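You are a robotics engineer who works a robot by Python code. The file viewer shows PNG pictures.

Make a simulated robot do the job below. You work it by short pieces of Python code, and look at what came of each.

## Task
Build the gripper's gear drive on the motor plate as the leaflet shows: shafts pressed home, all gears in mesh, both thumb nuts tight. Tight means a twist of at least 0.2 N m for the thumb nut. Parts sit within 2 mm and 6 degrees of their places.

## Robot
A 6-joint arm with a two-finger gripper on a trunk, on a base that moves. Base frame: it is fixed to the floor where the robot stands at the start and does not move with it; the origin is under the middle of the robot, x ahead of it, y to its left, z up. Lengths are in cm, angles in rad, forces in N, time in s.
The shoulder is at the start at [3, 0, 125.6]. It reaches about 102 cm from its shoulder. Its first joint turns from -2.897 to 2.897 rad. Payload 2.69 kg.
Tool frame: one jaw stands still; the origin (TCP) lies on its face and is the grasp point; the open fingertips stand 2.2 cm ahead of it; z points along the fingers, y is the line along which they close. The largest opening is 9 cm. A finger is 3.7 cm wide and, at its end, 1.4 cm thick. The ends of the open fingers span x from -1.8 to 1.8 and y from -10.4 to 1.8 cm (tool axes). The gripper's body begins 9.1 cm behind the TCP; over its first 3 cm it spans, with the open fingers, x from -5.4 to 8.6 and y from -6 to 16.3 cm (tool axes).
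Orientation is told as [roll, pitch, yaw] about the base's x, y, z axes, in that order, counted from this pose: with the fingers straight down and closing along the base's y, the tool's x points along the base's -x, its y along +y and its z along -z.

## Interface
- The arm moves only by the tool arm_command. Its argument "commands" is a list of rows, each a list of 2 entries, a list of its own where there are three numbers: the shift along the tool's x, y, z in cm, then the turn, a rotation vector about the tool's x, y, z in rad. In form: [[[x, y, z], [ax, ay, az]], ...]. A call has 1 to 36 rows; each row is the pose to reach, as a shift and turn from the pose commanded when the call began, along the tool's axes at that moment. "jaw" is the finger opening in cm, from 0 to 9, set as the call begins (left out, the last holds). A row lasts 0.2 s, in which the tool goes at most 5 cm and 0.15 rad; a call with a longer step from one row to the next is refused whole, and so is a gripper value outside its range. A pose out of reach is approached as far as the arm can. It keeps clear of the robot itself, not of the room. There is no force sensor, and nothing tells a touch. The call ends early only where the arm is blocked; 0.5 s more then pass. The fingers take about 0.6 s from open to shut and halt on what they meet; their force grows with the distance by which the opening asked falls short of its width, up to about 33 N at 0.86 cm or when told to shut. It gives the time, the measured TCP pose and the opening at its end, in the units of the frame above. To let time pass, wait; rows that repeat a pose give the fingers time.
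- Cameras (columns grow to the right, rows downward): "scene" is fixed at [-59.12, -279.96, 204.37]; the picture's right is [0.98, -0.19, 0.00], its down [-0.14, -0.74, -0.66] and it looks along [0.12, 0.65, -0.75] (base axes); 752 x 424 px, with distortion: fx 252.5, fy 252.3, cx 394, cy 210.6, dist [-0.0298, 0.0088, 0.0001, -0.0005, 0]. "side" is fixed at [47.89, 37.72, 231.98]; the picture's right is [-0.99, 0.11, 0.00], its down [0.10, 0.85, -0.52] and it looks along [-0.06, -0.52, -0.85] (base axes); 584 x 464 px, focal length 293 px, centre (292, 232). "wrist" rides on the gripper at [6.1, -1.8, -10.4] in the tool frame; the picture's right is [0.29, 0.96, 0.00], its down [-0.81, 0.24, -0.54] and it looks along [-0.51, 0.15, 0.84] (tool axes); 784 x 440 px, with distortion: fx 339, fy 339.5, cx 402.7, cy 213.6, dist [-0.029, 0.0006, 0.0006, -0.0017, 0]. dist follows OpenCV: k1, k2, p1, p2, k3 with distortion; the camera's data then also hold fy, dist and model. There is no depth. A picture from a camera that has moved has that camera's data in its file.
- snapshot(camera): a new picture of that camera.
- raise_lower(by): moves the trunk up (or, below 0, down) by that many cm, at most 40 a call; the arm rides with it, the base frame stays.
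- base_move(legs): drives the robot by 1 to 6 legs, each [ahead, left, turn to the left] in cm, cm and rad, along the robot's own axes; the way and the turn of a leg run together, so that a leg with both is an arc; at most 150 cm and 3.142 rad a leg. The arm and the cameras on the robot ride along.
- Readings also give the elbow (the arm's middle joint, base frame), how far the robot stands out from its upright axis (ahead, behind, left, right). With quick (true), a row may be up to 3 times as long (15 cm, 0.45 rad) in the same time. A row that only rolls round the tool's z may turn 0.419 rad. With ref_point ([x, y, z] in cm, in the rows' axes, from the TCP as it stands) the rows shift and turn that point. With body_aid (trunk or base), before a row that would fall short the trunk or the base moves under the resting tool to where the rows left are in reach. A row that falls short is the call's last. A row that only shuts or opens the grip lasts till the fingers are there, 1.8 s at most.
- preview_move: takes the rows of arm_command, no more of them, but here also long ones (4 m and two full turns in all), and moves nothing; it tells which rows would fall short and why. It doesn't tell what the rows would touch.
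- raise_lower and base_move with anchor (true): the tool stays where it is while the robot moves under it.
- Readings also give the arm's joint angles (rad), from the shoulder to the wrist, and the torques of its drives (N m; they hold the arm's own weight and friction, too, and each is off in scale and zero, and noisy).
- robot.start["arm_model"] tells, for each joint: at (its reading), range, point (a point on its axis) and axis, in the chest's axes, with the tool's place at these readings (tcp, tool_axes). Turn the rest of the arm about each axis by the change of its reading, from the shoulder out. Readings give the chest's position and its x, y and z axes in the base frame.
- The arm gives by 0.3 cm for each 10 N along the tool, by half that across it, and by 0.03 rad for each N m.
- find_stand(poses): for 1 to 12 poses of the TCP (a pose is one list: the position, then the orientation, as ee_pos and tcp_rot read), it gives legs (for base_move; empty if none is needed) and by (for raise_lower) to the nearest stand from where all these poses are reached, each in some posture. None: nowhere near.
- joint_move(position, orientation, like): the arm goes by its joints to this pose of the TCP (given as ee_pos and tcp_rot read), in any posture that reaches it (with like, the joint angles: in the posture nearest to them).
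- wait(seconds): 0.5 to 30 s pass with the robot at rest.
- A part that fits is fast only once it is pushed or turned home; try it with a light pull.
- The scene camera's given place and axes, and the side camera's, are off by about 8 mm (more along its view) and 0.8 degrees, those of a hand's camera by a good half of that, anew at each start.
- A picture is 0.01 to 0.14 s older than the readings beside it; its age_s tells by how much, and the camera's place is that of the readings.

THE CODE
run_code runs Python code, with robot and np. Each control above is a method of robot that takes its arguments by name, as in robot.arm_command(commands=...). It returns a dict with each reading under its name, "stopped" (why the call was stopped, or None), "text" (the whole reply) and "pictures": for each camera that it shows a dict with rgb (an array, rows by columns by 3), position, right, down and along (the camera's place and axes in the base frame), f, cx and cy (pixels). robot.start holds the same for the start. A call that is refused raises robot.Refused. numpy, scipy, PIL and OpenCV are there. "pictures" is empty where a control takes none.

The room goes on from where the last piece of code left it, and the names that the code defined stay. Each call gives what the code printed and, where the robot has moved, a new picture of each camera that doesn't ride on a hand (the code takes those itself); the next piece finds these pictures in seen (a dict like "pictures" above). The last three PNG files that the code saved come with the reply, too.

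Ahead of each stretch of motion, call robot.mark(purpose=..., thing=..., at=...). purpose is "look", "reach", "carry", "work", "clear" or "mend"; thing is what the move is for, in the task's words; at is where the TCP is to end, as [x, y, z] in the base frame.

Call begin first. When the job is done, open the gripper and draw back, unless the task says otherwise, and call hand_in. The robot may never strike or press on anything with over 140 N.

Request:
begin()

```text
The code runs in /workdir/runs/start0.
time_s: 0.0
ee_pos: [34.81, -50.46, 121.67]
tcp_rot: [0.003, 0.002, 0.001]
gripper_width: 9.0
joint angles: [1.009, 0.529, 0.0, 1.499, 0.0, 1.112, -1.009]
joint torques: [0.28, -16.4, -1.32, -9.21, -0.04, 0.07, -0.09]
elbow: [15.76, -19.98, 158.79]
trunk travel left (down, up): [-32.5, 21.5]
robot x, y, heading: [-0.03, 0.35, -0.006]
stands out: [42.8, 27.0, 27.0, 61.2]
chest position: [0.32, -0.18, 125.6]
chest axes: [[1.0, 0.0, -0.002], [0.0, 1.0, 0.0025], [0.002, -0.0025, 1.0]]
at 0 s; pictures: scene, side
```

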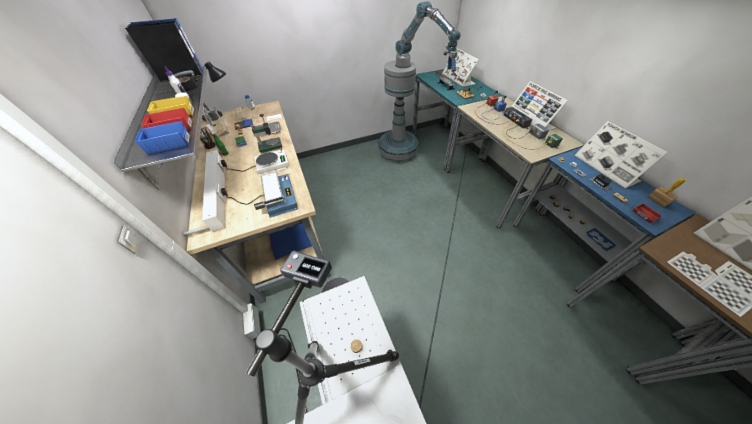

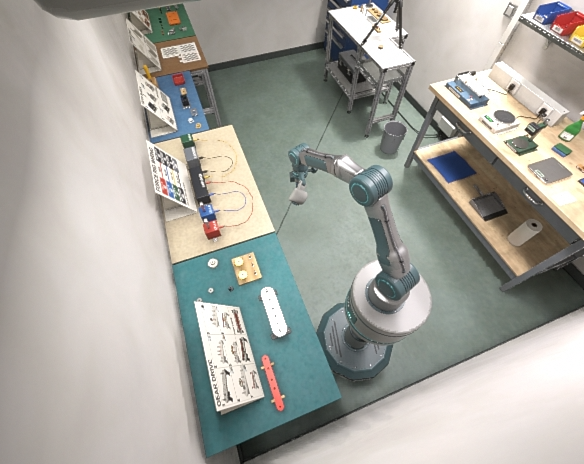

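```python
from PIL import Image
import cv2
print(robot.start.keys())
print(robot.start['arm_model'])
for k,v in robot.start['pictures'].items(): print(k,{a:b for a,b in v.items() if a!='rgb'})
s=robot.start['pictures']['side']['rgb']
Image.fromarray(s[230:440,160:350]).resize((190*5,210*5),Image.BICUBIC).save('side_c.png')
w=robot.snapshot(camera='wrist')
print(w['text'])
print({a:b for a,b in w['pictures']['wrist'].items() if a!='rgb'})
Image.fromarray(w['pictures']['wrist']['rgb']).save('w.png')
```

```text
dict_keys(['stopped', 'text', 'time_s', 'ee_pos', 'tcp_rot', 'gripper_width', 'joint angles', 'joint torques', 'elbow', 'trunk travel left (down, up)', 'robot x, y, heading', 'stands out', 'chest position', 'chest axes', 'pictures', 'arm_model'])
{'at': [1.00967, 0.52918, 0.0, 1.49889, 0.0, 1.11177, -1.00967], 'range': [[-2.86234, 2.86234], [-1.46608, 2.05949], [0.0, 0.0], [0.03491, 2.56563], [-2.86234, 2.86234], [-2.00713, 2.00713], [-3.00197, 3.00197]], 'point': [[2.79, 0.27, -17.24], [2.75, 0.31, 0.07], [6.0, -4.86, 10.59], [15.41, -19.83, 33.16], [22.06, -30.41, 31.46], [34.24, -49.78, 20.29], [34.26, -49.81, 13.29]], 'axis': [[0.002, -0.0025, -1.0], [0.8466, 0.5322, 0.0003], [0.0, 0.0, 0.0], [0.8466, 0.5322, 0.0003], [0.4784, -0.7607, -0.4388], [0.8466, 0.5322, 0.0003], [0.0028, -0.0039, -1.0]], 'slides': [False, False, False, False, False, False, False], 'tcp': [34.3, -49.87, -3.51], 'tool_axes': [[-1.0, 0.0, -0.0028], [0.0, 1.0, -0.0039], [0.0028, -0.0039, -1.0]]}
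scene {'position': array([ -59.12, -279.96,  204.37]), 'right': array([ 0.9825, -0.1861,  0.    ]), 'down': array([-0.1402, -0.74  , -0.6578]), 'along': array([ 0.1225,  0.6463, -0.7532]), 'f': 252.5, 'cx': 394.0, 'cy': 210.6, 'fy': 252.3, 'dist': array([-0.0298,  0.0088,  0.0001, -0.0005,  0.    ]), 'model': 'radial', 'age_s': 0.077}
wrist {'position': array([ 28.81, -52.36, 131.98]), 'right': array([-2.885e-01,  9.575e-01,  5.000e-04]), 'down': array([0.8091, 0.2435, 0.5349]), 'along': array([ 0.5121,  0.1547, -0.8449]), 'f': 339.0, 'cx': 402.7, 'cy': 213.6, 'fy': 339.5, 'dist': array([-0.029 ,  0.0006,  0.0006, -0.0017,  0.    ]), 'model': 'radial', 'age_s': 0.036}
side {'position': array([ 47.89,  37.72, 231.98]), 'right': array([-0.9936,  0.1129,  0.    ]), 'down': array([ 0.0965,  0.8495, -0.5187]), 'along': array([-0.0586, -0.5154, -0.855 ]), 'f': 292.9, 'cx': 292.0, 'cy': 232.0, 'age_s': 0.098}
taken
{'position': array([ 28.81, -52.36, 131.98]), 'right': array([-2.885e-01,  9.575e-01,  5.000e-04]), 'down': array([0.8091, 0.2435, 0.5349]), 'along': array([ 0.5121,  0.1547, -0.8449]), 'f': 339.0, 'cx': 402.7, 'cy': 213.6, 'fy': 339.5, 'dist': array([-0.029 ,  0.0006,  0.0006, -0.0017,  0.    ]), 'model': 'radial', 'age_s': 0.036}
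at 0 s; pictures: side_c.png, w.png
```

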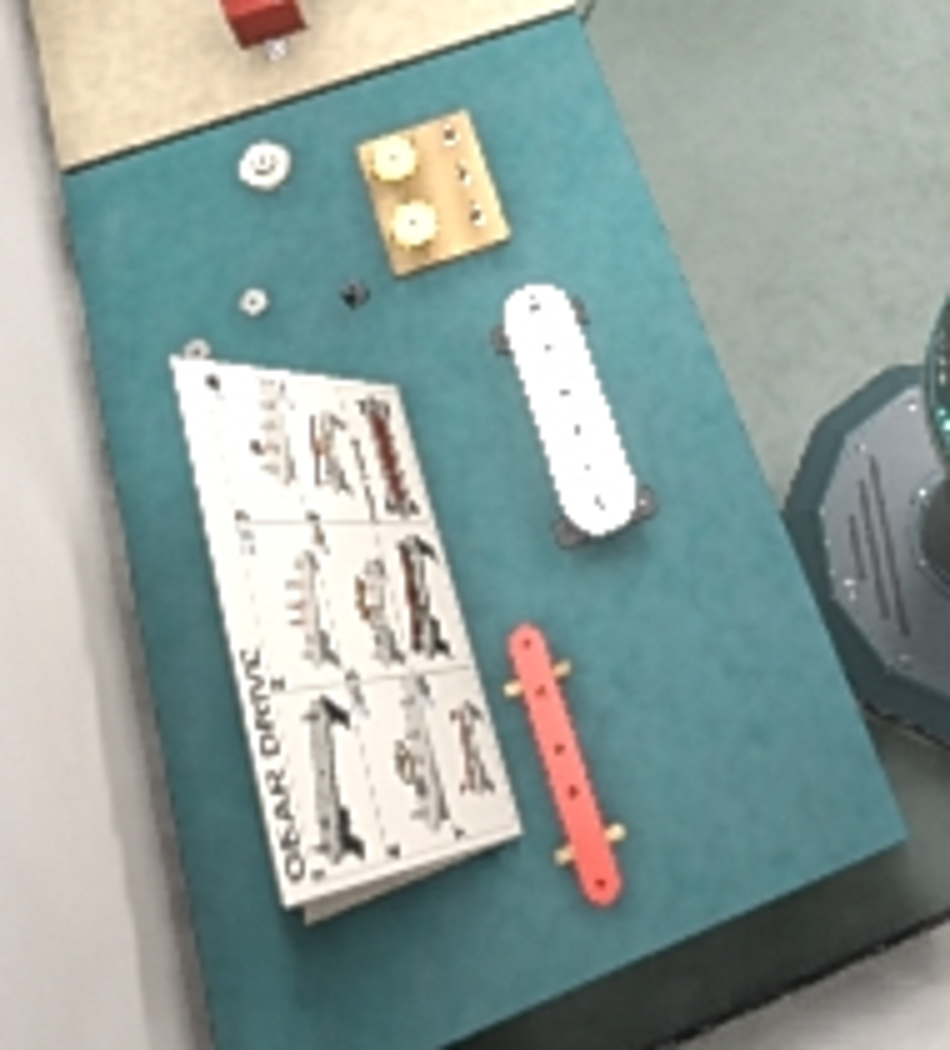

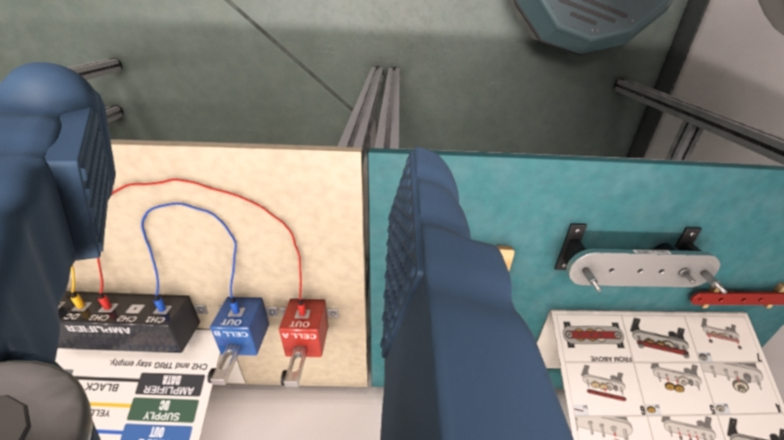

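```python
from scipy.spatial.transform import Rotation as Rot
from scipy.optimize import least_squares
def KD(c):
    K=np.array([[c['f'],0,c['cx']],[0,c.get('fy',c['f']),c['cy']],[0,0,1.]])
    return K,np.array(c.get('dist',np.zeros(5)),float)
def Rc(c): return np.array([c['right'],c['down'],c['along']],float)
def ray(c,u,v):
    K,D=KD(c)
    p=cv2.undistortPoints(np.array([[[u,v]]],float),K,D)[0,0]
    d=Rc(c).T@np.array([p[0],p[1],1.]); return d/np.linalg.norm(d)
def onz(c,u,v,z):
    d=ray(c,u,v); o=np.array(c['position'],float); return o+d*(z-o[2])/d[2]
def proj(c,P):
    K,D=KD(c); P=np.atleast_2d(np.array(P,float))
    q=(P-c['position'])@Rc(c).T
    return cv2.projectPoints(q,np.zeros(3),np.zeros(3),K,D)[0][:,0]
def tri(obs):
    A=np.zeros((3,3));b=np.zeros(3)
    for c,u,v in obs:
        d=ray(c,u,v);M=np.eye(3)-np.outer(d,d);A+=M;b+=M@c['position']
    P=np.linalg.solve(A,b)
    return P,[np.round(proj(c,P)[0]-[u,v],1) for c,u,v in obs]
def crop(c,x0,y0,x1,y1,k,name,rot=False):
    im=c['rgb'] if isinstance(c,dict) else c
    I=Image.fromarray(im[y0:y1,x0:x1]).resize(((x1-x0)*k,(y1-y0)*k),Image.BICUBIC)
    if rot: I=I.rotate(180)
    I.save(name)
np.set_printoptions(precision=3,suppress=True,linewidth=150)
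S0=robot.start['pictures']['side'];W0=w['pictures']['wrist']
crop(W0,530,200,784,440,5,'a.png',rot=True)
def sp(x,y): return (S0,160+x/5-.5,230+y/5-.5)
print(tri([sp(578,12),(W0,369,150)]))
print(tri([sp(397,386),(W0,552,311)]))
print(tri([sp(521,833),(W0,746,313)]))
print(tri([sp(527,643),(W0,701,298)]))
print(tri([sp(510,238),(W0,514,248)]))
```

```text
(array([ 47.735, -51.641,  85.801]), [array([-0.1, -0.1]), array([ 0.4, -0.4])])
(array([69.495, -9.373, 86.464]), [array([-0.1, -0.1]), array([ 0.3, -0.2])])
(array([59.512, 31.31 , 85.867]), [array([0.1, 0. ]), array([-0.2,  0.2])])
(array([57.832, 16.262, 87.203]), [array([0.3, 0.1]), array([-0.5,  0.4])])
(array([ 57.279, -23.942,  86.707]), [array([-0.2, -0.1]), array([ 0.5, -0.5])])
at 0 s; pictures: a.png
```

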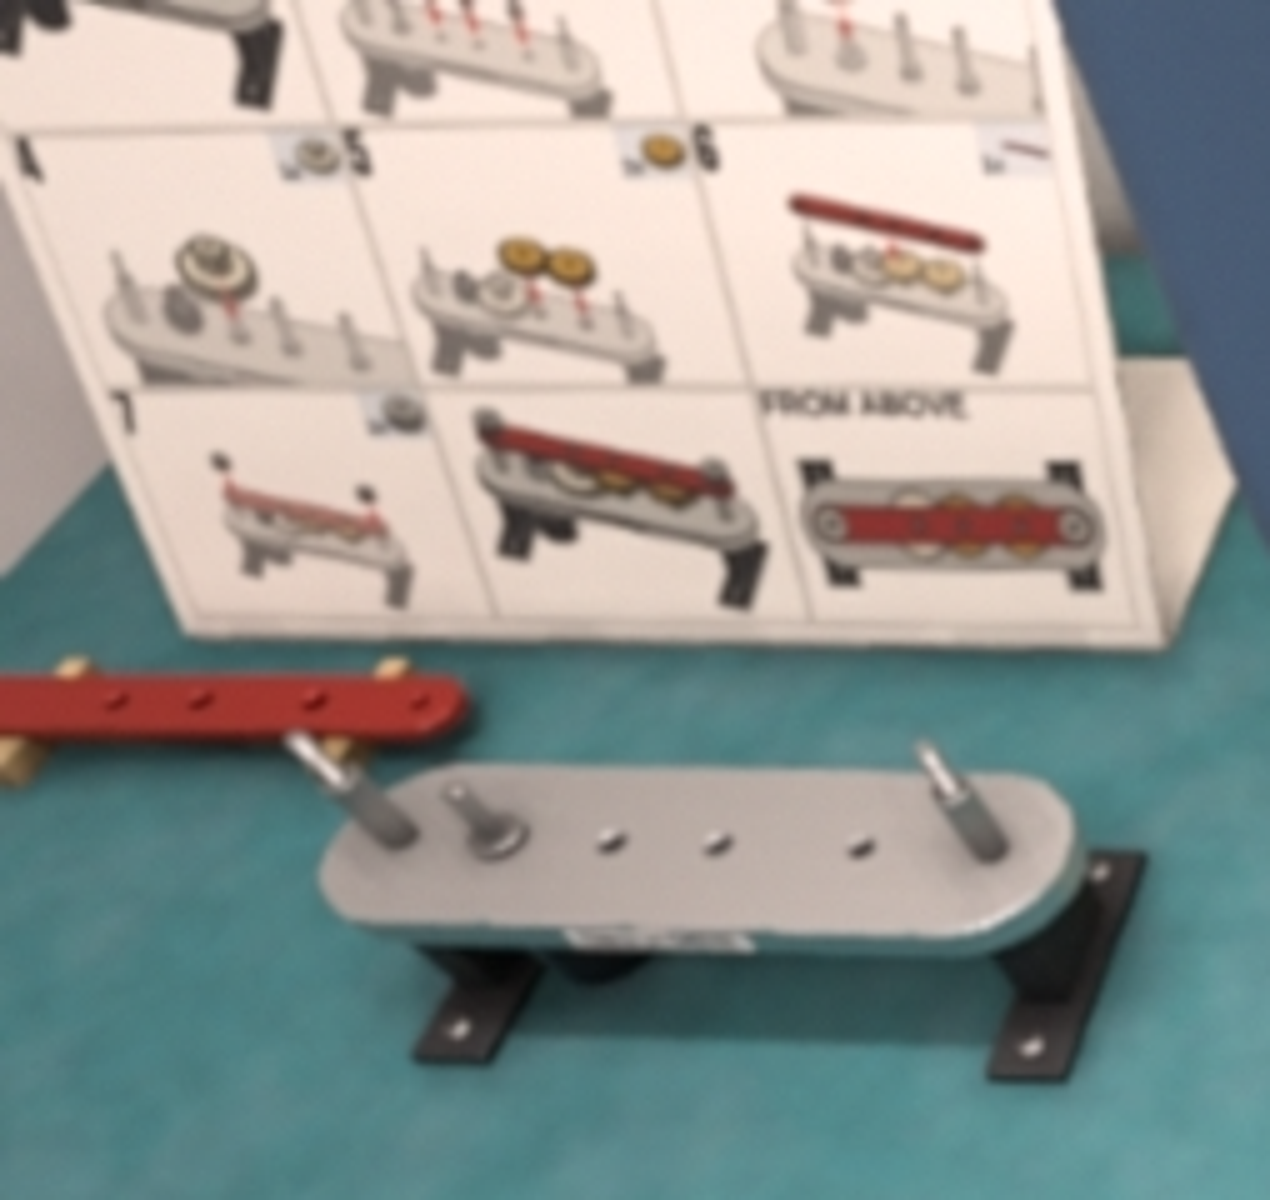

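```python
pts={'white gear':(264,164,87),'yel1':(394,158,89),'yel2':(414,224,89),'sh1':(449,133,89),'sh2':(463,174,89),'sh3':(476,214,89),'nut1':(253,301,86.5),'nut2':(196,350,86.5),'pinion':(354,294,86.5),
'bar a':(527,643,87.5),'bar b':(601,883,87.5),'tableFL':(905,833,85.7),'tableFR':(578,12,85.7),'tableBR':(64,174,85.7),'block1':(358,147,87),'block2':(468,111,87),'block3':(510,238,87),'block4':(398,275,87)}
for k,(x,y,z) in pts.items(): print(k,onz(*sp(x,y),z))
def wp(x,y): return (W0,784-x/5-.5,440-y/5-.5)
for nm,a,b in [('h1',(577,430),(612,840)),('h2',(565,392),(716,843)),('h3',(548,347),(860,847)),('motor',(586,468),(495,838))]:
    print(nm,tri([sp(*a),wp(*b)]))
# leaflet top corners
for z in (100,105,110,115): print(z,onz(*sp(172,357),z),onz(*sp(284,906),z))
```

```text
white gear [ 83.271 -35.394  87.   ]
yel1 [ 68.891 -33.523  89.   ]
yel2 [ 66.946 -25.608  89.   ]
sh1 [ 62.892 -35.86   89.   ]
sh2 [ 61.588 -30.792  89.   ]
sh3 [ 60.424 -26.008  89.   ]
nut1 [ 84.099 -19.978  86.5  ]
nut2 [ 89.709 -15.363  86.5  ]
pinion [ 73.681 -19.56   86.5  ]
bar a [57.922 16.266 87.5  ]
bar b [52.918 35.833 87.5  ]
tableFL [26.303 35.069 85.7  ]
tableFR [ 47.667 -51.641  85.7  ]
tableBR [105.314 -37.306  85.7  ]
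block1 [ 73.083 -36.302  87.   ]
block2 [ 60.899 -39.383  87.   ]
block3 [ 57.152 -23.747  87.   ]
block4 [ 69.018 -20.935  87.   ]
h1 (array([51.757, -1.517, 91.487]), [array([-0.2, -0.1]), array([ 0.5, -0.4])])
h2 (array([52.555, -5.231, 91.696]), [array([-0.1, -0. ]), array([ 0.3, -0.2])])
h3 (array([53.824, -9.883, 91.648]), [array([ 0., -0.]), array([ 0., -0.])])
motor (array([50.951,  2.255, 91.552]), [array([0.4, 0.1]), array([-0.9,  0.7])])
100 [ 87.994 -10.017 100.   ] [ 76.852  34.758 100.   ]
105 [ 86.475  -8.208 105.   ] [ 75.755  34.87  105.   ]
110 [ 84.956  -6.4   110.   ] [ 74.658  34.982 110.   ]
115 [ 83.436  -4.591 115.   ] [ 73.561  35.094 115.   ]
at 0 s; pictures: none, as the robot has not moved
```

```python
R0=np.diag([-1.,1,-1])
def Rtool(rpy): return Rot.from_euler('xyz',rpy).as_matrix()@R0
def rpy_of(R): return Rot.from_matrix(R@R0.T).as_euler('xyz')
st=robot.start
Rt=Rtool(st['tcp_rot']);pt=np.array(st['ee_pos'])
print('cam in tool',Rt.T@(W0['position']-pt),Rc(W0)@Rt)
im=cv2.resize(W0['rgb'],None,fx=2,fy=2,interpolation=cv2.INTER_CUBIC)
for P,col in [([0,0,0],(255,0,0)),([0,0,2.2],(255,255,0)),([1.8,0,2.2],(0,255,0)),([-1.8,0,2.2],(0,255,0)),([1.8,1.4,2.2],(0,255,0)),([1.8,0,0],(0,255,255)),([-1.8,0,0],(0,255,255)),([0,-9,0],(255,0,0)),([0,-9,2.2],(255,255,0)),([1.8,-9,2.2],(0,255,0)),([-1.8,-9,2.2],(0,255,0)),([1.8,0,-2],(255,0,255)),([-1.8,0,-2],(255,0,255))]:
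    u,v=proj(W0,pt+Rt@np.array(P))[0]; cv2.circle(im,(int(2*u+.5),int(2*v+.5)),4,col,-1)
Image.fromarray(im).save('a.png')
crop(robot.start['pictures']['scene'],360,0,520,170,6,'b.png')
crop(S0,260,130,450,390,4,'c.png')
```

```text
cam in tool [  6.023  -1.863 -10.304] [[ 0.288  0.958  0.003]
 [-0.808  0.244 -0.536]
 [-0.514  0.152  0.844]]
at 0 s; pictures: a.png, b.png, c.png
```

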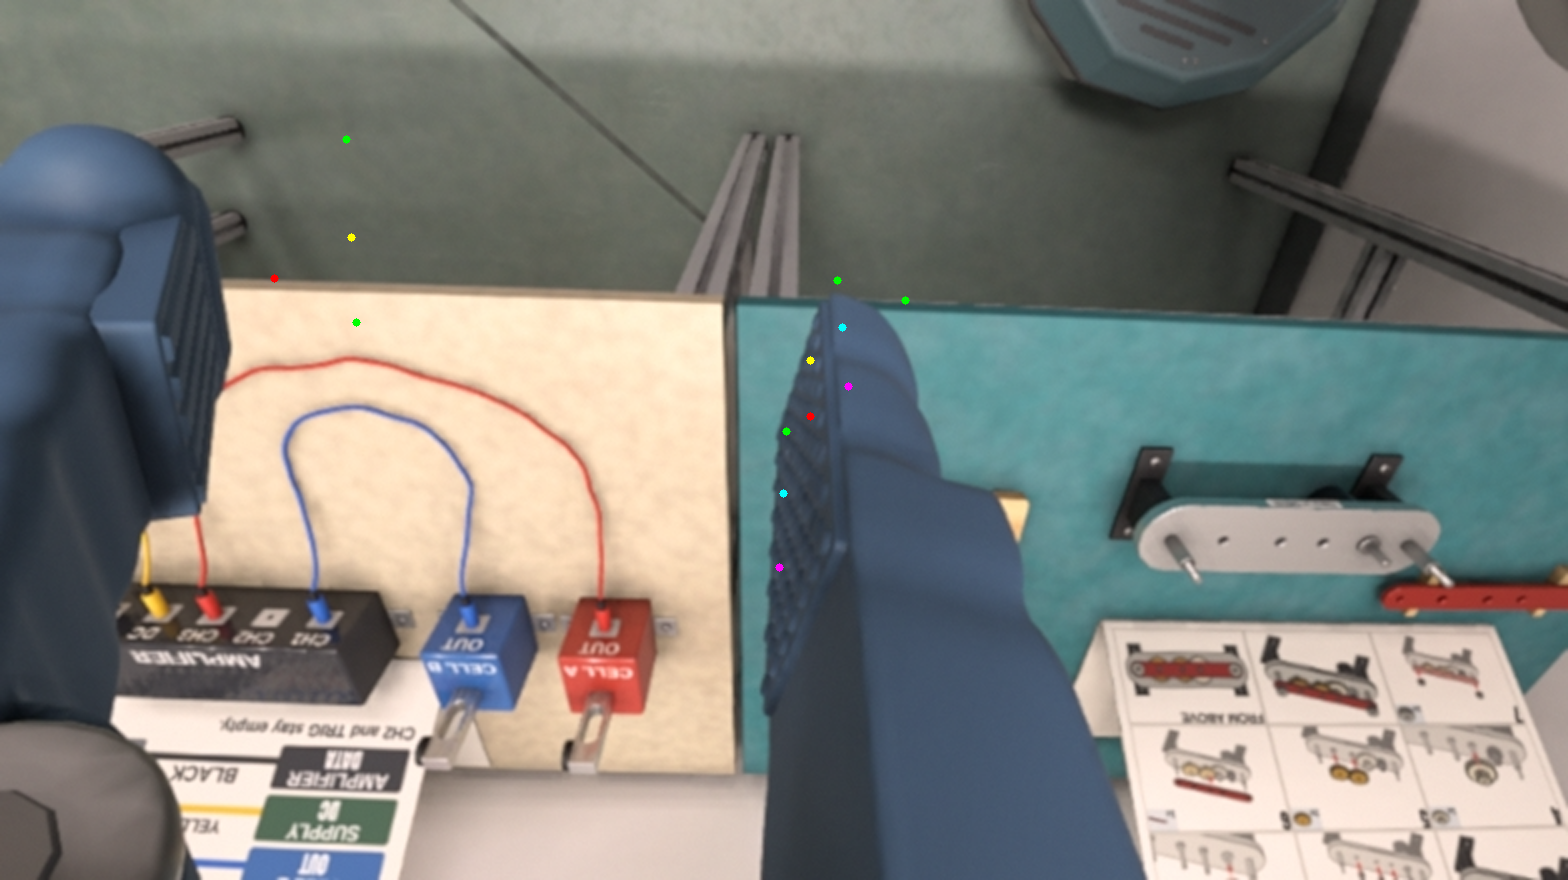

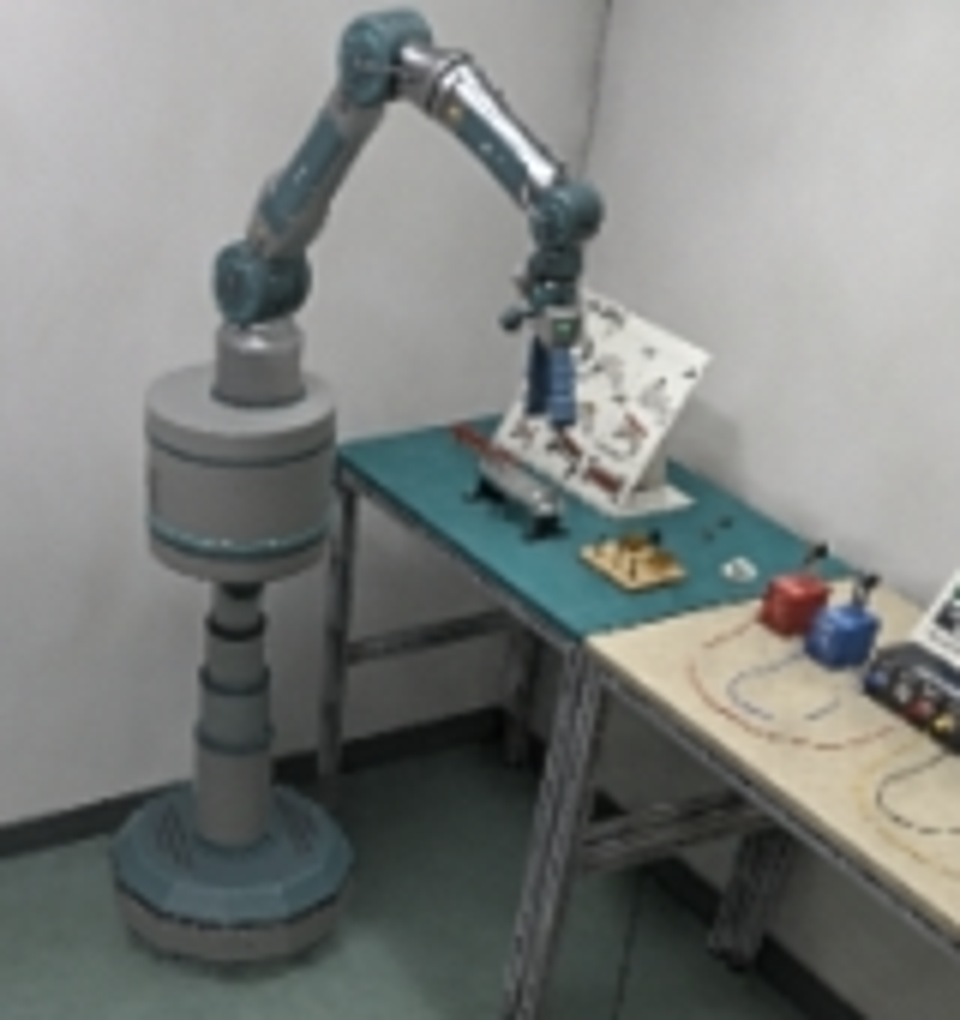

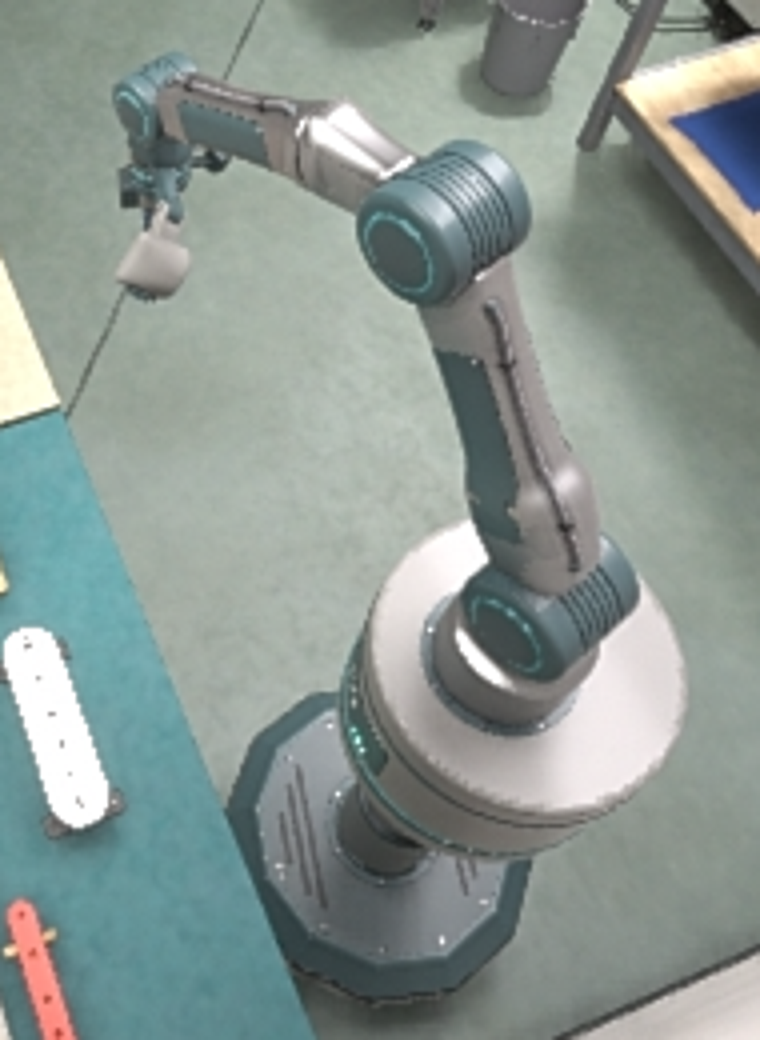

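```python
SC0=robot.start['pictures']['scene']
def scp(x,y): return (SC0,360+x/6-.5,y/6-.5)
print(tri([sp(172,357),scp(712,357)]))
print(tri([sp(397,386),scp(615,512)]))
# chest radius
for p in [(365,640),(685,670),(530,810)]: print(onz(S0,260+p[0]/4,130+p[1]/4,107))
AL=0.241
RT=Rot.from_euler('z',AL).as_matrix()
def T2B(p): return RT@np.array(p,float)
def B2T(p): return RT.T@np.array(p,float)
CAMP=Rt.T@(W0['position']-pt);CAMR=Rc(W0)@Rt
def fakecam(p,R):
    c=dict(W0);c['position']=p+R@CAMP;M=CAMR@R.T;c['right'],c['down'],c['along']=M;return c
mask=np.zeros((440,784),np.uint8)
cv2.fillPoly(mask,[np.array([[412,148],[440,155],[470,235],[500,245],[575,440],[380,440],[388,230]])],1)
cv2.fillPoly(mask,[np.array([[0,65],[60,60],[105,105],[116,180],[100,255],[70,265],[60,365],[100,440],[0,440]])],1)
TR=tri([sp(172,357),scp(712,357)])[0];BR=np.array([69.5,-9.4,86.4]);BL=np.array([59.5,31.3,86.])
print(B2T(TR),B2T(BR),B2T(BL))
G=np.array([BR+a*(BL-BR)+b*(TR-BR) for a in np.linspace(0.02,.98,12) for b in np.linspace(0.02,.98,9)])
nrm=np.cross(TR-BR,BL-BR);nrm/=np.linalg.norm(nrm);nrm*=np.sign(nrm[2])
PL=np.array([[51,5,92],[52,-3,92],[54.5,-13,92]])
res=[]
for n in range(40,66,4):
 for t in range(-28,20,4):
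  for z in (108,112,116,120):
   for yaw in np.arange(0,1.9,.3):
    for tilt in (0,.2,.4):
     R=Rot.from_rotvec(-tilt*T2B([0,1,0])).as_matrix()@Rtool([0,0,yaw]);c=fakecam(T2B([n,t,z]),R)
     uv=proj(c,G);ok=(uv[:,0]>0)&(uv[:,0]<783)&(uv[:,1]>0)&(uv[:,1]<439)
     vis=ok.copy();vis[ok]=mask[uv[ok,1].astype(int),uv[ok,0].astype(int)]==0
     ar=cv2.contourArea(cv2.convexHull(uv.astype(np.float32)))
     res.append((vis.mean(),ar,n,t,z,yaw,tilt))
res=np.array(res);r=res[res[:,0]>0.93];print(r[np.argsort(-r[:,1])][:15])
```

```text
(array([ 84.334,  -5.9  , 110.949]), [array([0.8, 0.3]), array([ 0.3, -0.1])])
(array([69.485, -9.385, 86.342]), [array([-0.1, -0. ]), array([-0.,  0.])])
[ 16.507  -4.606 107.   ]
[-17.676   2.741 107.   ]
[  3.558  15.315 107.   ]
[ 80.488 -25.858 110.949] [ 65.248 -25.716  86.4  ] [65.251 16.194 86.   ]
[[     0.935 102702.721     64.         0.       120.         0.         0.2  ]
 [     0.944  98953.49      56.       -24.       112.         1.8        0.4  ]
 [     0.935  97631.533     64.       -16.       120.         0.         0.2  ]
 [     0.935  96448.71      56.       -24.       116.         1.8        0.2  ]
 [     0.935  95839.807     60.       -24.       112.         1.8        0.4  ]
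 [     0.935  95637.597     64.       -20.       120.         0.         0.2  ]
 [     0.954  95619.729     56.       -20.       116.         1.5        0.2  ]
 [     0.935  94111.895     56.       -20.       116.         1.8        0.4  ]
 [     0.935  92472.63      56.       -20.       120.         1.5        0.   ]
 [     0.963  89731.202     64.       -24.       116.         1.8        0.   ]
 [     0.972  87723.206     60.       -24.       116.         1.8        0.2  ]
 [     0.944  85372.891     64.       -20.       120.         1.8        0.   ]
 [     0.981  84191.488     60.       -20.       120.         1.5        0.   ]
 [     0.963  83040.902     60.       -24.       120.         1.8        0.   ]
 [     0.944  82977.931     60.       -20.       120.         1.8        0.2  ]]
at 0 s; pictures: none, as the robot has not moved
```

```python
robot.mark(purpose="reach",thing="motor plate and parts (stand in front of them)",at=[59.4,-63.3,121.7])
r=robot.base_move(legs=[[11.0,-24.0,0.24]])
print(r['text'])
print(B2T(r['ee_pos']),B2T(r['chest position']))
```

```text
time_s: 2.2
ee_pos: [59.43, -63.85, 121.59]
tcp_rot: [0.004, 0.003, 0.236]
gripper_width: 9.0
joint angles: [1.011, 0.532, 0.0, 1.496, 0.0, 1.115, -1.011]
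joint torques: [-0.08, -16.71, -1.37, -9.08, 0.03, 0.06, -0.1]
elbow: [33.84, -39.07, 158.63]
trunk travel left (down, up): [-32.5, 21.5]
robot x, y, heading: [13.57, -22.94, 0.233]
stands out: [42.9, 27.0, 27.0, 61.3]
chest position: [14.09, -23.19, 125.52]
chest axes: [[0.9723, 0.2338, -0.0022], [-0.2338, 0.9723, 0.0028], [0.0028, -0.0023, 1.0]]
[ 42.473 -76.189 121.59 ] [  8.148 -25.883 125.52 ]
at 2 s; pictures: scene, side
```

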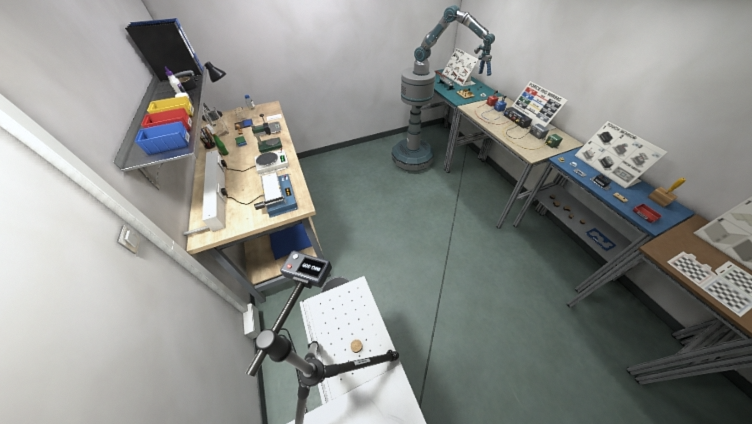

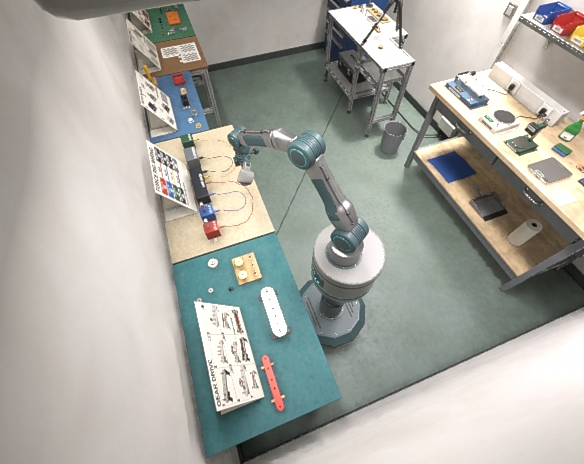

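```python
from scipy.spatial.transform import Slerp
from scipy.interpolate import PchipInterpolator
class St: pass
C=St(); C.p=np.array(r['ee_pos'],float); C.R=Rtool(r['tcp_rot']); C.last=r
LOG=[];PICS={}
def RY(yaw_t): return Rtool([0,0,AL+yaw_t])     # yaw relative to the table frame
def plan(wps,v=3.6,w=0.13,ease=True):
    P=[C.p]+[np.array(p,float) for p,R in wps];Rs=[C.R]+[R for p,R in wps]
    s=[0]
    for i in range(1,len(P)):
        a=Rot.from_matrix(Rs[i-1].T@Rs[i]).magnitude()
        s.append(s[-1]+max(np.linalg.norm(P[i]-P[i-1])/v,a/w,1e-3))
    s=np.array(s);L=s[-1]
    f=PchipInterpolator(s,np.array(P)) if len(P)>2 else (lambda x:P[0]+(P[1]-P[0])*x/L)
    sl=Slerp(s,Rot.from_matrix(np.array(Rs)))
    N=max(1,int(np.ceil(L+(1.2 if ease and L>1.5 else 0))))
    while True:
        wt=np.ones(N)
        if ease and N>2: wt[0]=.5;wt[-1]=.35
        if ease and N>5: wt[-2]=.75
        x=np.minimum(np.cumsum(wt)/wt.sum()*L,L)
        out=[(np.array(f(xx)),sl(xx).as_matrix()) for xx in x]
        pr=[(C.p,C.R)]+out
        if all(np.linalg.norm(b[0]-a[0])<4.9 and Rot.from_matrix(a[1].T@b[1]).magnitude()<0.147 for a,b in zip(pr,pr[1:])): return out
        N+=1
def rows_of(poses): return [[(C.R.T@(p-C.p)).tolist(),Rot.from_matrix(C.R.T@R).as_rotvec().tolist()] for p,R in poses]
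def run(poses,jaw=None,quiet=False):
    kw={} if jaw is None else {'jaw':float(jaw)}
    r=robot.arm_command(commands=rows_of(poses),**kw)
    C.p,C.R=poses[-1];C.last=r
    pm=np.array(r['ee_pos']);Rm=Rtool(r['tcp_rot'])
    LOG.append((C.p.copy(),C.R.copy(),r))
    if not quiet or r['stopped']:
        print('t=%.1f T-pos'%r['time_s'],B2T(pm),'meas-cmd',B2T(pm-C.p),'rot',B2T(Rot.from_matrix(Rm@C.R.T).as_rotvec()),'jaw',r['gripper_width'],'stopped',r['stopped'])
        print('   q',r['joint angles'],'tau',r['joint torques'],'chest z',r['chest position'][2])
    if r['stopped']: print(r['text'])
    return r
def go(wps,jaw=None,v=3.6,w=0.13,**k): return run(plan(wps,v,w),jaw,**k)
def snap(name,k=2):
    s=robot.snapshot(camera='wrist');c=dict(s['pictures']['wrist'])
    c['ee']=np.array(C.last['ee_pos']);c['Rm']=Rtool(C.last['tcp_rot']);c['cp']=C.p.copy();c['cR']=C.R.copy();c['q']=np.array(C.last['joint angles']);c['jaw']=C.last['gripper_width'];c['r']=C.last
    PICS[name]=c
    if k: Image.fromarray(c['rgb']).resize((784*k,440*k),Image.BICUBIC).save(name+'.png')
    return c
c=snap('p0',0)
p=T2B([57,-20,118]);robot.mark(purpose="look",thing="leaflet",at=p.tolist())
r=go([(T2B([52,-52,116]),RY(0.9))])
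c=snap('p1')
print(c['Rm'].T@(c['position']-c['ee']))
r=go([(p,RY(1.35))])
c=snap('p2')
print(c['Rm'].T@(c['position']-c['ee']))
```

```text
t=5.3 T-pos [ 52.035 -52.074 116.24 ] meas-cmd [ 0.035 -0.074  0.24 ] rot [-0.001 -0.     0.001] jaw 9.0 stopped None
   q [0.569, 0.36, 0.0, 1.943, 0.0, 0.838, -1.475] tau [0.51, -12.57, -1.53, -8.09, -0.05, 0.19, -0.08] chest z 125.48
[  6.046  -1.769 -10.492]
t=8.7 T-pos [ 57.06  -19.688 118.25 ] meas-cmd [0.06  0.312 0.25 ] rot [-0.002  0.    -0.002] jaw 9.0 stopped None
   q [-0.129, 0.281, 0.0, 1.997, -0.003, 0.86, -1.222] tau [0.04, -11.27, -1.23, -8.22, -0.02, -0.04, -0.09] chest z 125.56
[  6.226  -1.897 -10.338]
at 9 s; pictures: scene, side, p1.png, p2.png
```

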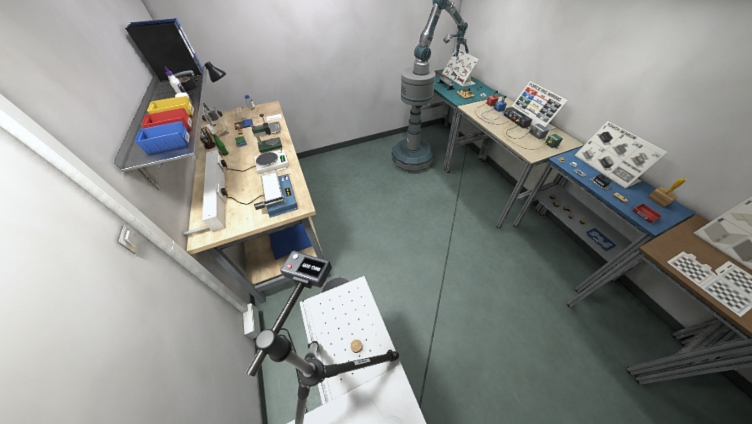

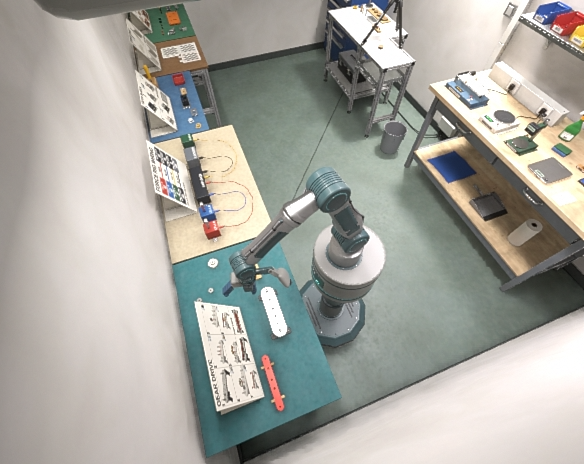

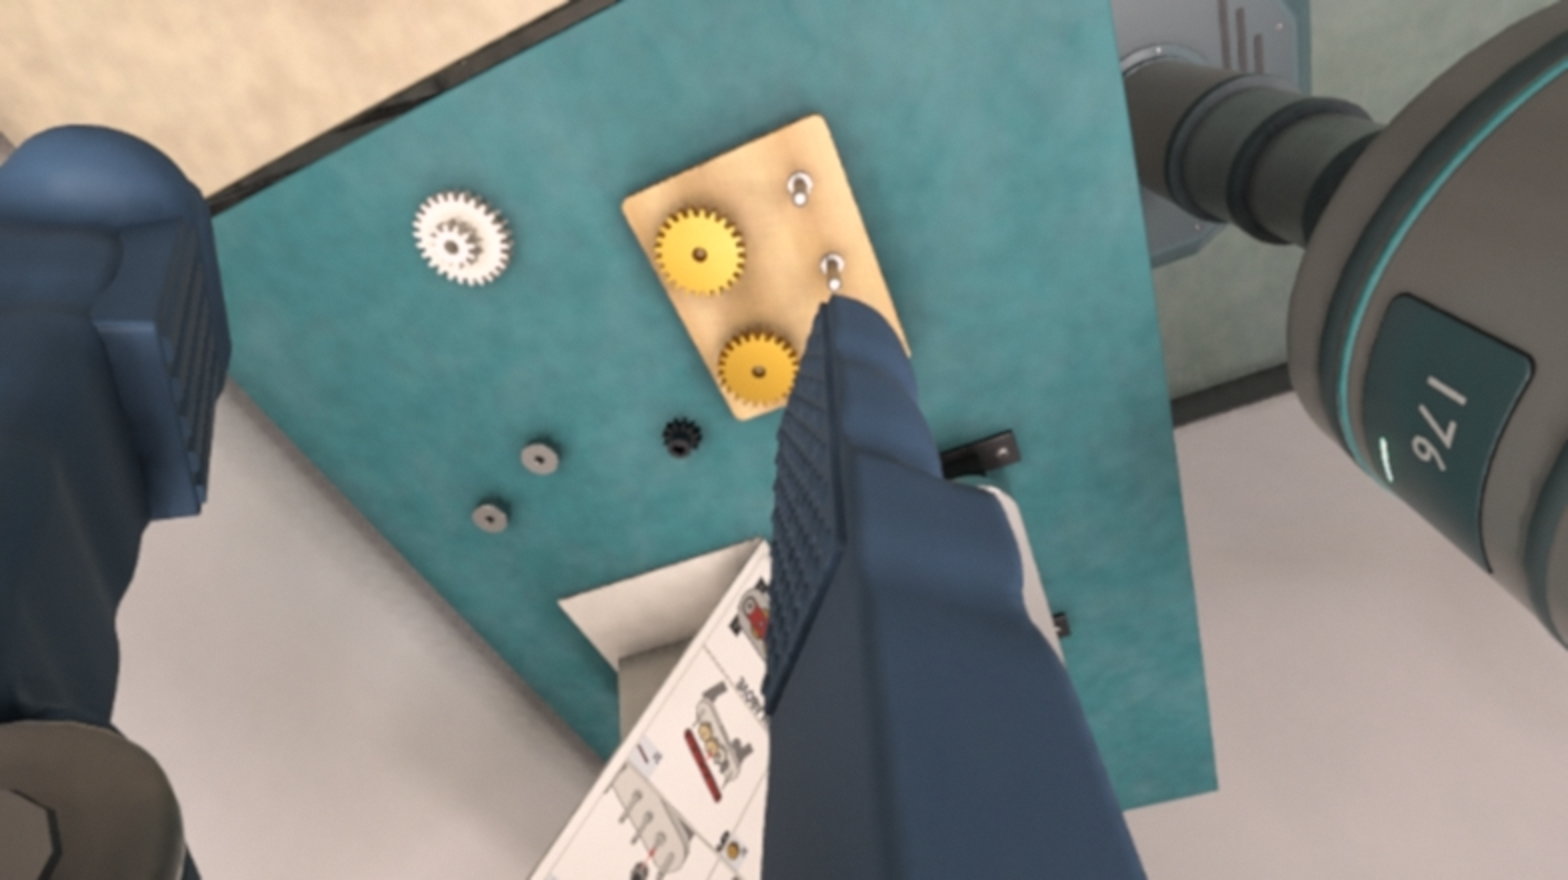

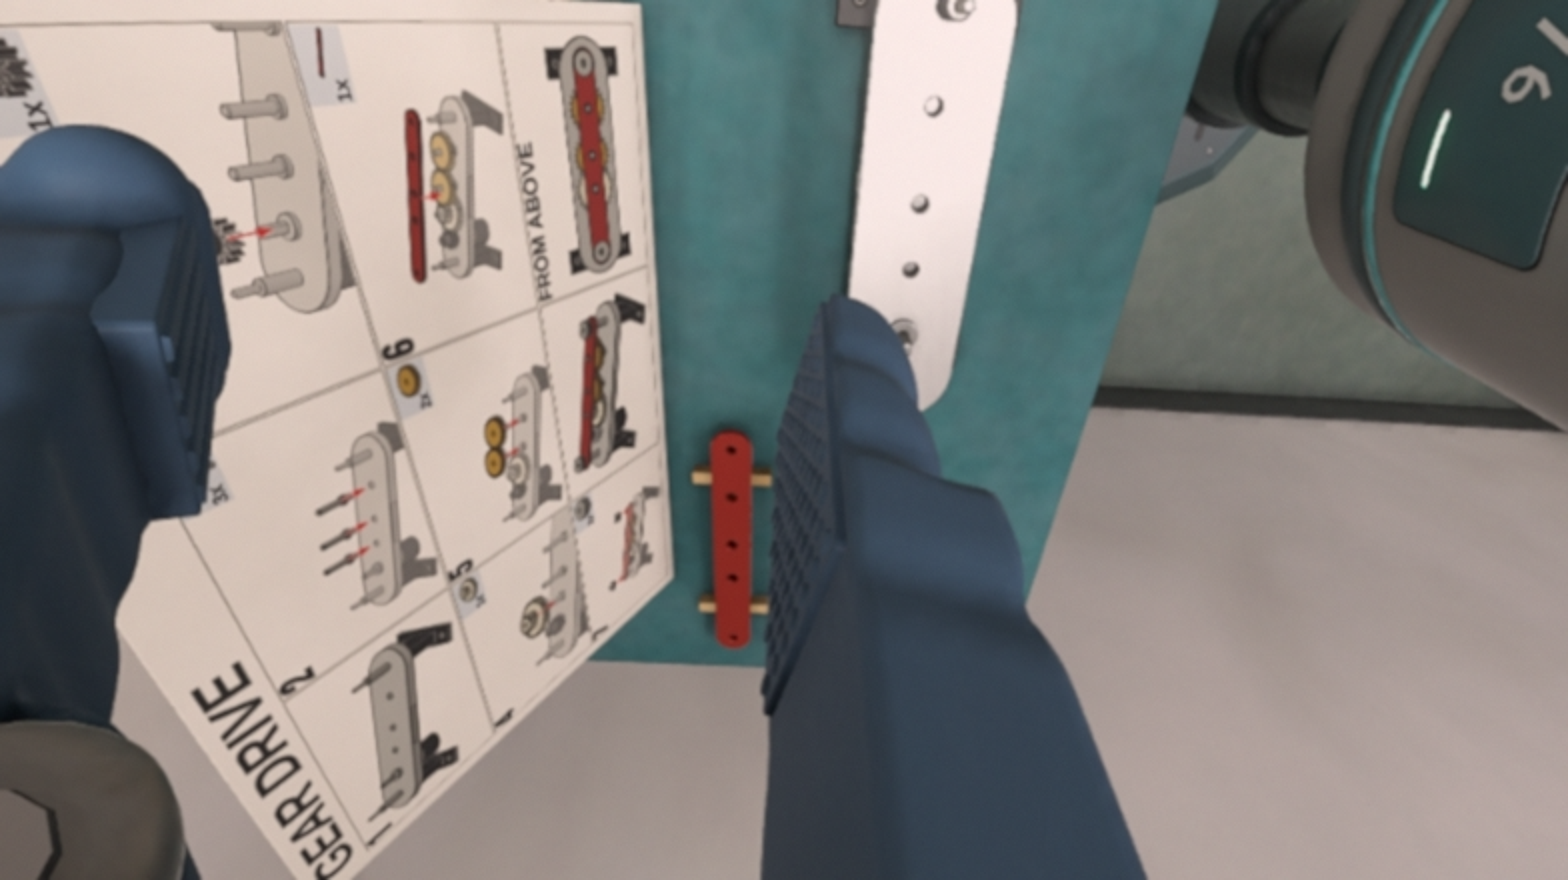

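```python
def snapavg(name,n=6,k=2):
    c=snap(name,0);ims=[c['rgb'].astype(np.float32)];ps=[c['position']]
    for i in range(n-1):
        s=robot.snapshot(camera='wrist')['pictures']['wrist'];ims.append(s['rgb'].astype(np.float32));ps.append(s['position'])
    c['f32']=np.mean(ims,0);c['rgb']=np.clip(c['f32']+.5,0,255).astype(np.uint8);c['ps']=np.array(ps)
    if k: Image.fromarray(c['rgb']).resize((784*k,440*k),Image.BICUBIC).save(name+'.png')
    return c
c=snapavg('p2',6,0);print(c['ps'])
def rect(c,O,ex,ey,w,h,ppc):
    X,Y=np.meshgrid(np.arange(int(w*ppc))/ppc,np.arange(int(h*ppc))/ppc)
    P=O+X[...,None]*ex+Y[...,None]*ey
    uv=proj(c,P.reshape(-1,3)).reshape(X.shape+(2,)).astype(np.float32)
    return cv2.remap(c['rgb'],uv[...,0],uv[...,1],cv2.INTER_CUBIC)
ex=(BR-BL)/np.linalg.norm(BR-BL);ey=(BR-TR)/np.linalg.norm(BR-TR);TL=TR+BL-BR
im=rect(c,TL-ex-ey,ex,ey,44,31,40)
Image.fromarray(im).save('a.png')
crop(PICS['p1'],190,40,470,280,5,'b.png')
```

```text
[[ 62.12 -11.67 128.6 ]
 [ 62.12 -11.67 128.6 ]
 [ 62.12 -11.67 128.6 ]
 [ 62.12 -11.67 128.6 ]
 [ 62.12 -11.67 128.6 ]
 [ 62.12 -11.67 128.6 ]]
at 9 s; pictures: a.png, b.png
```

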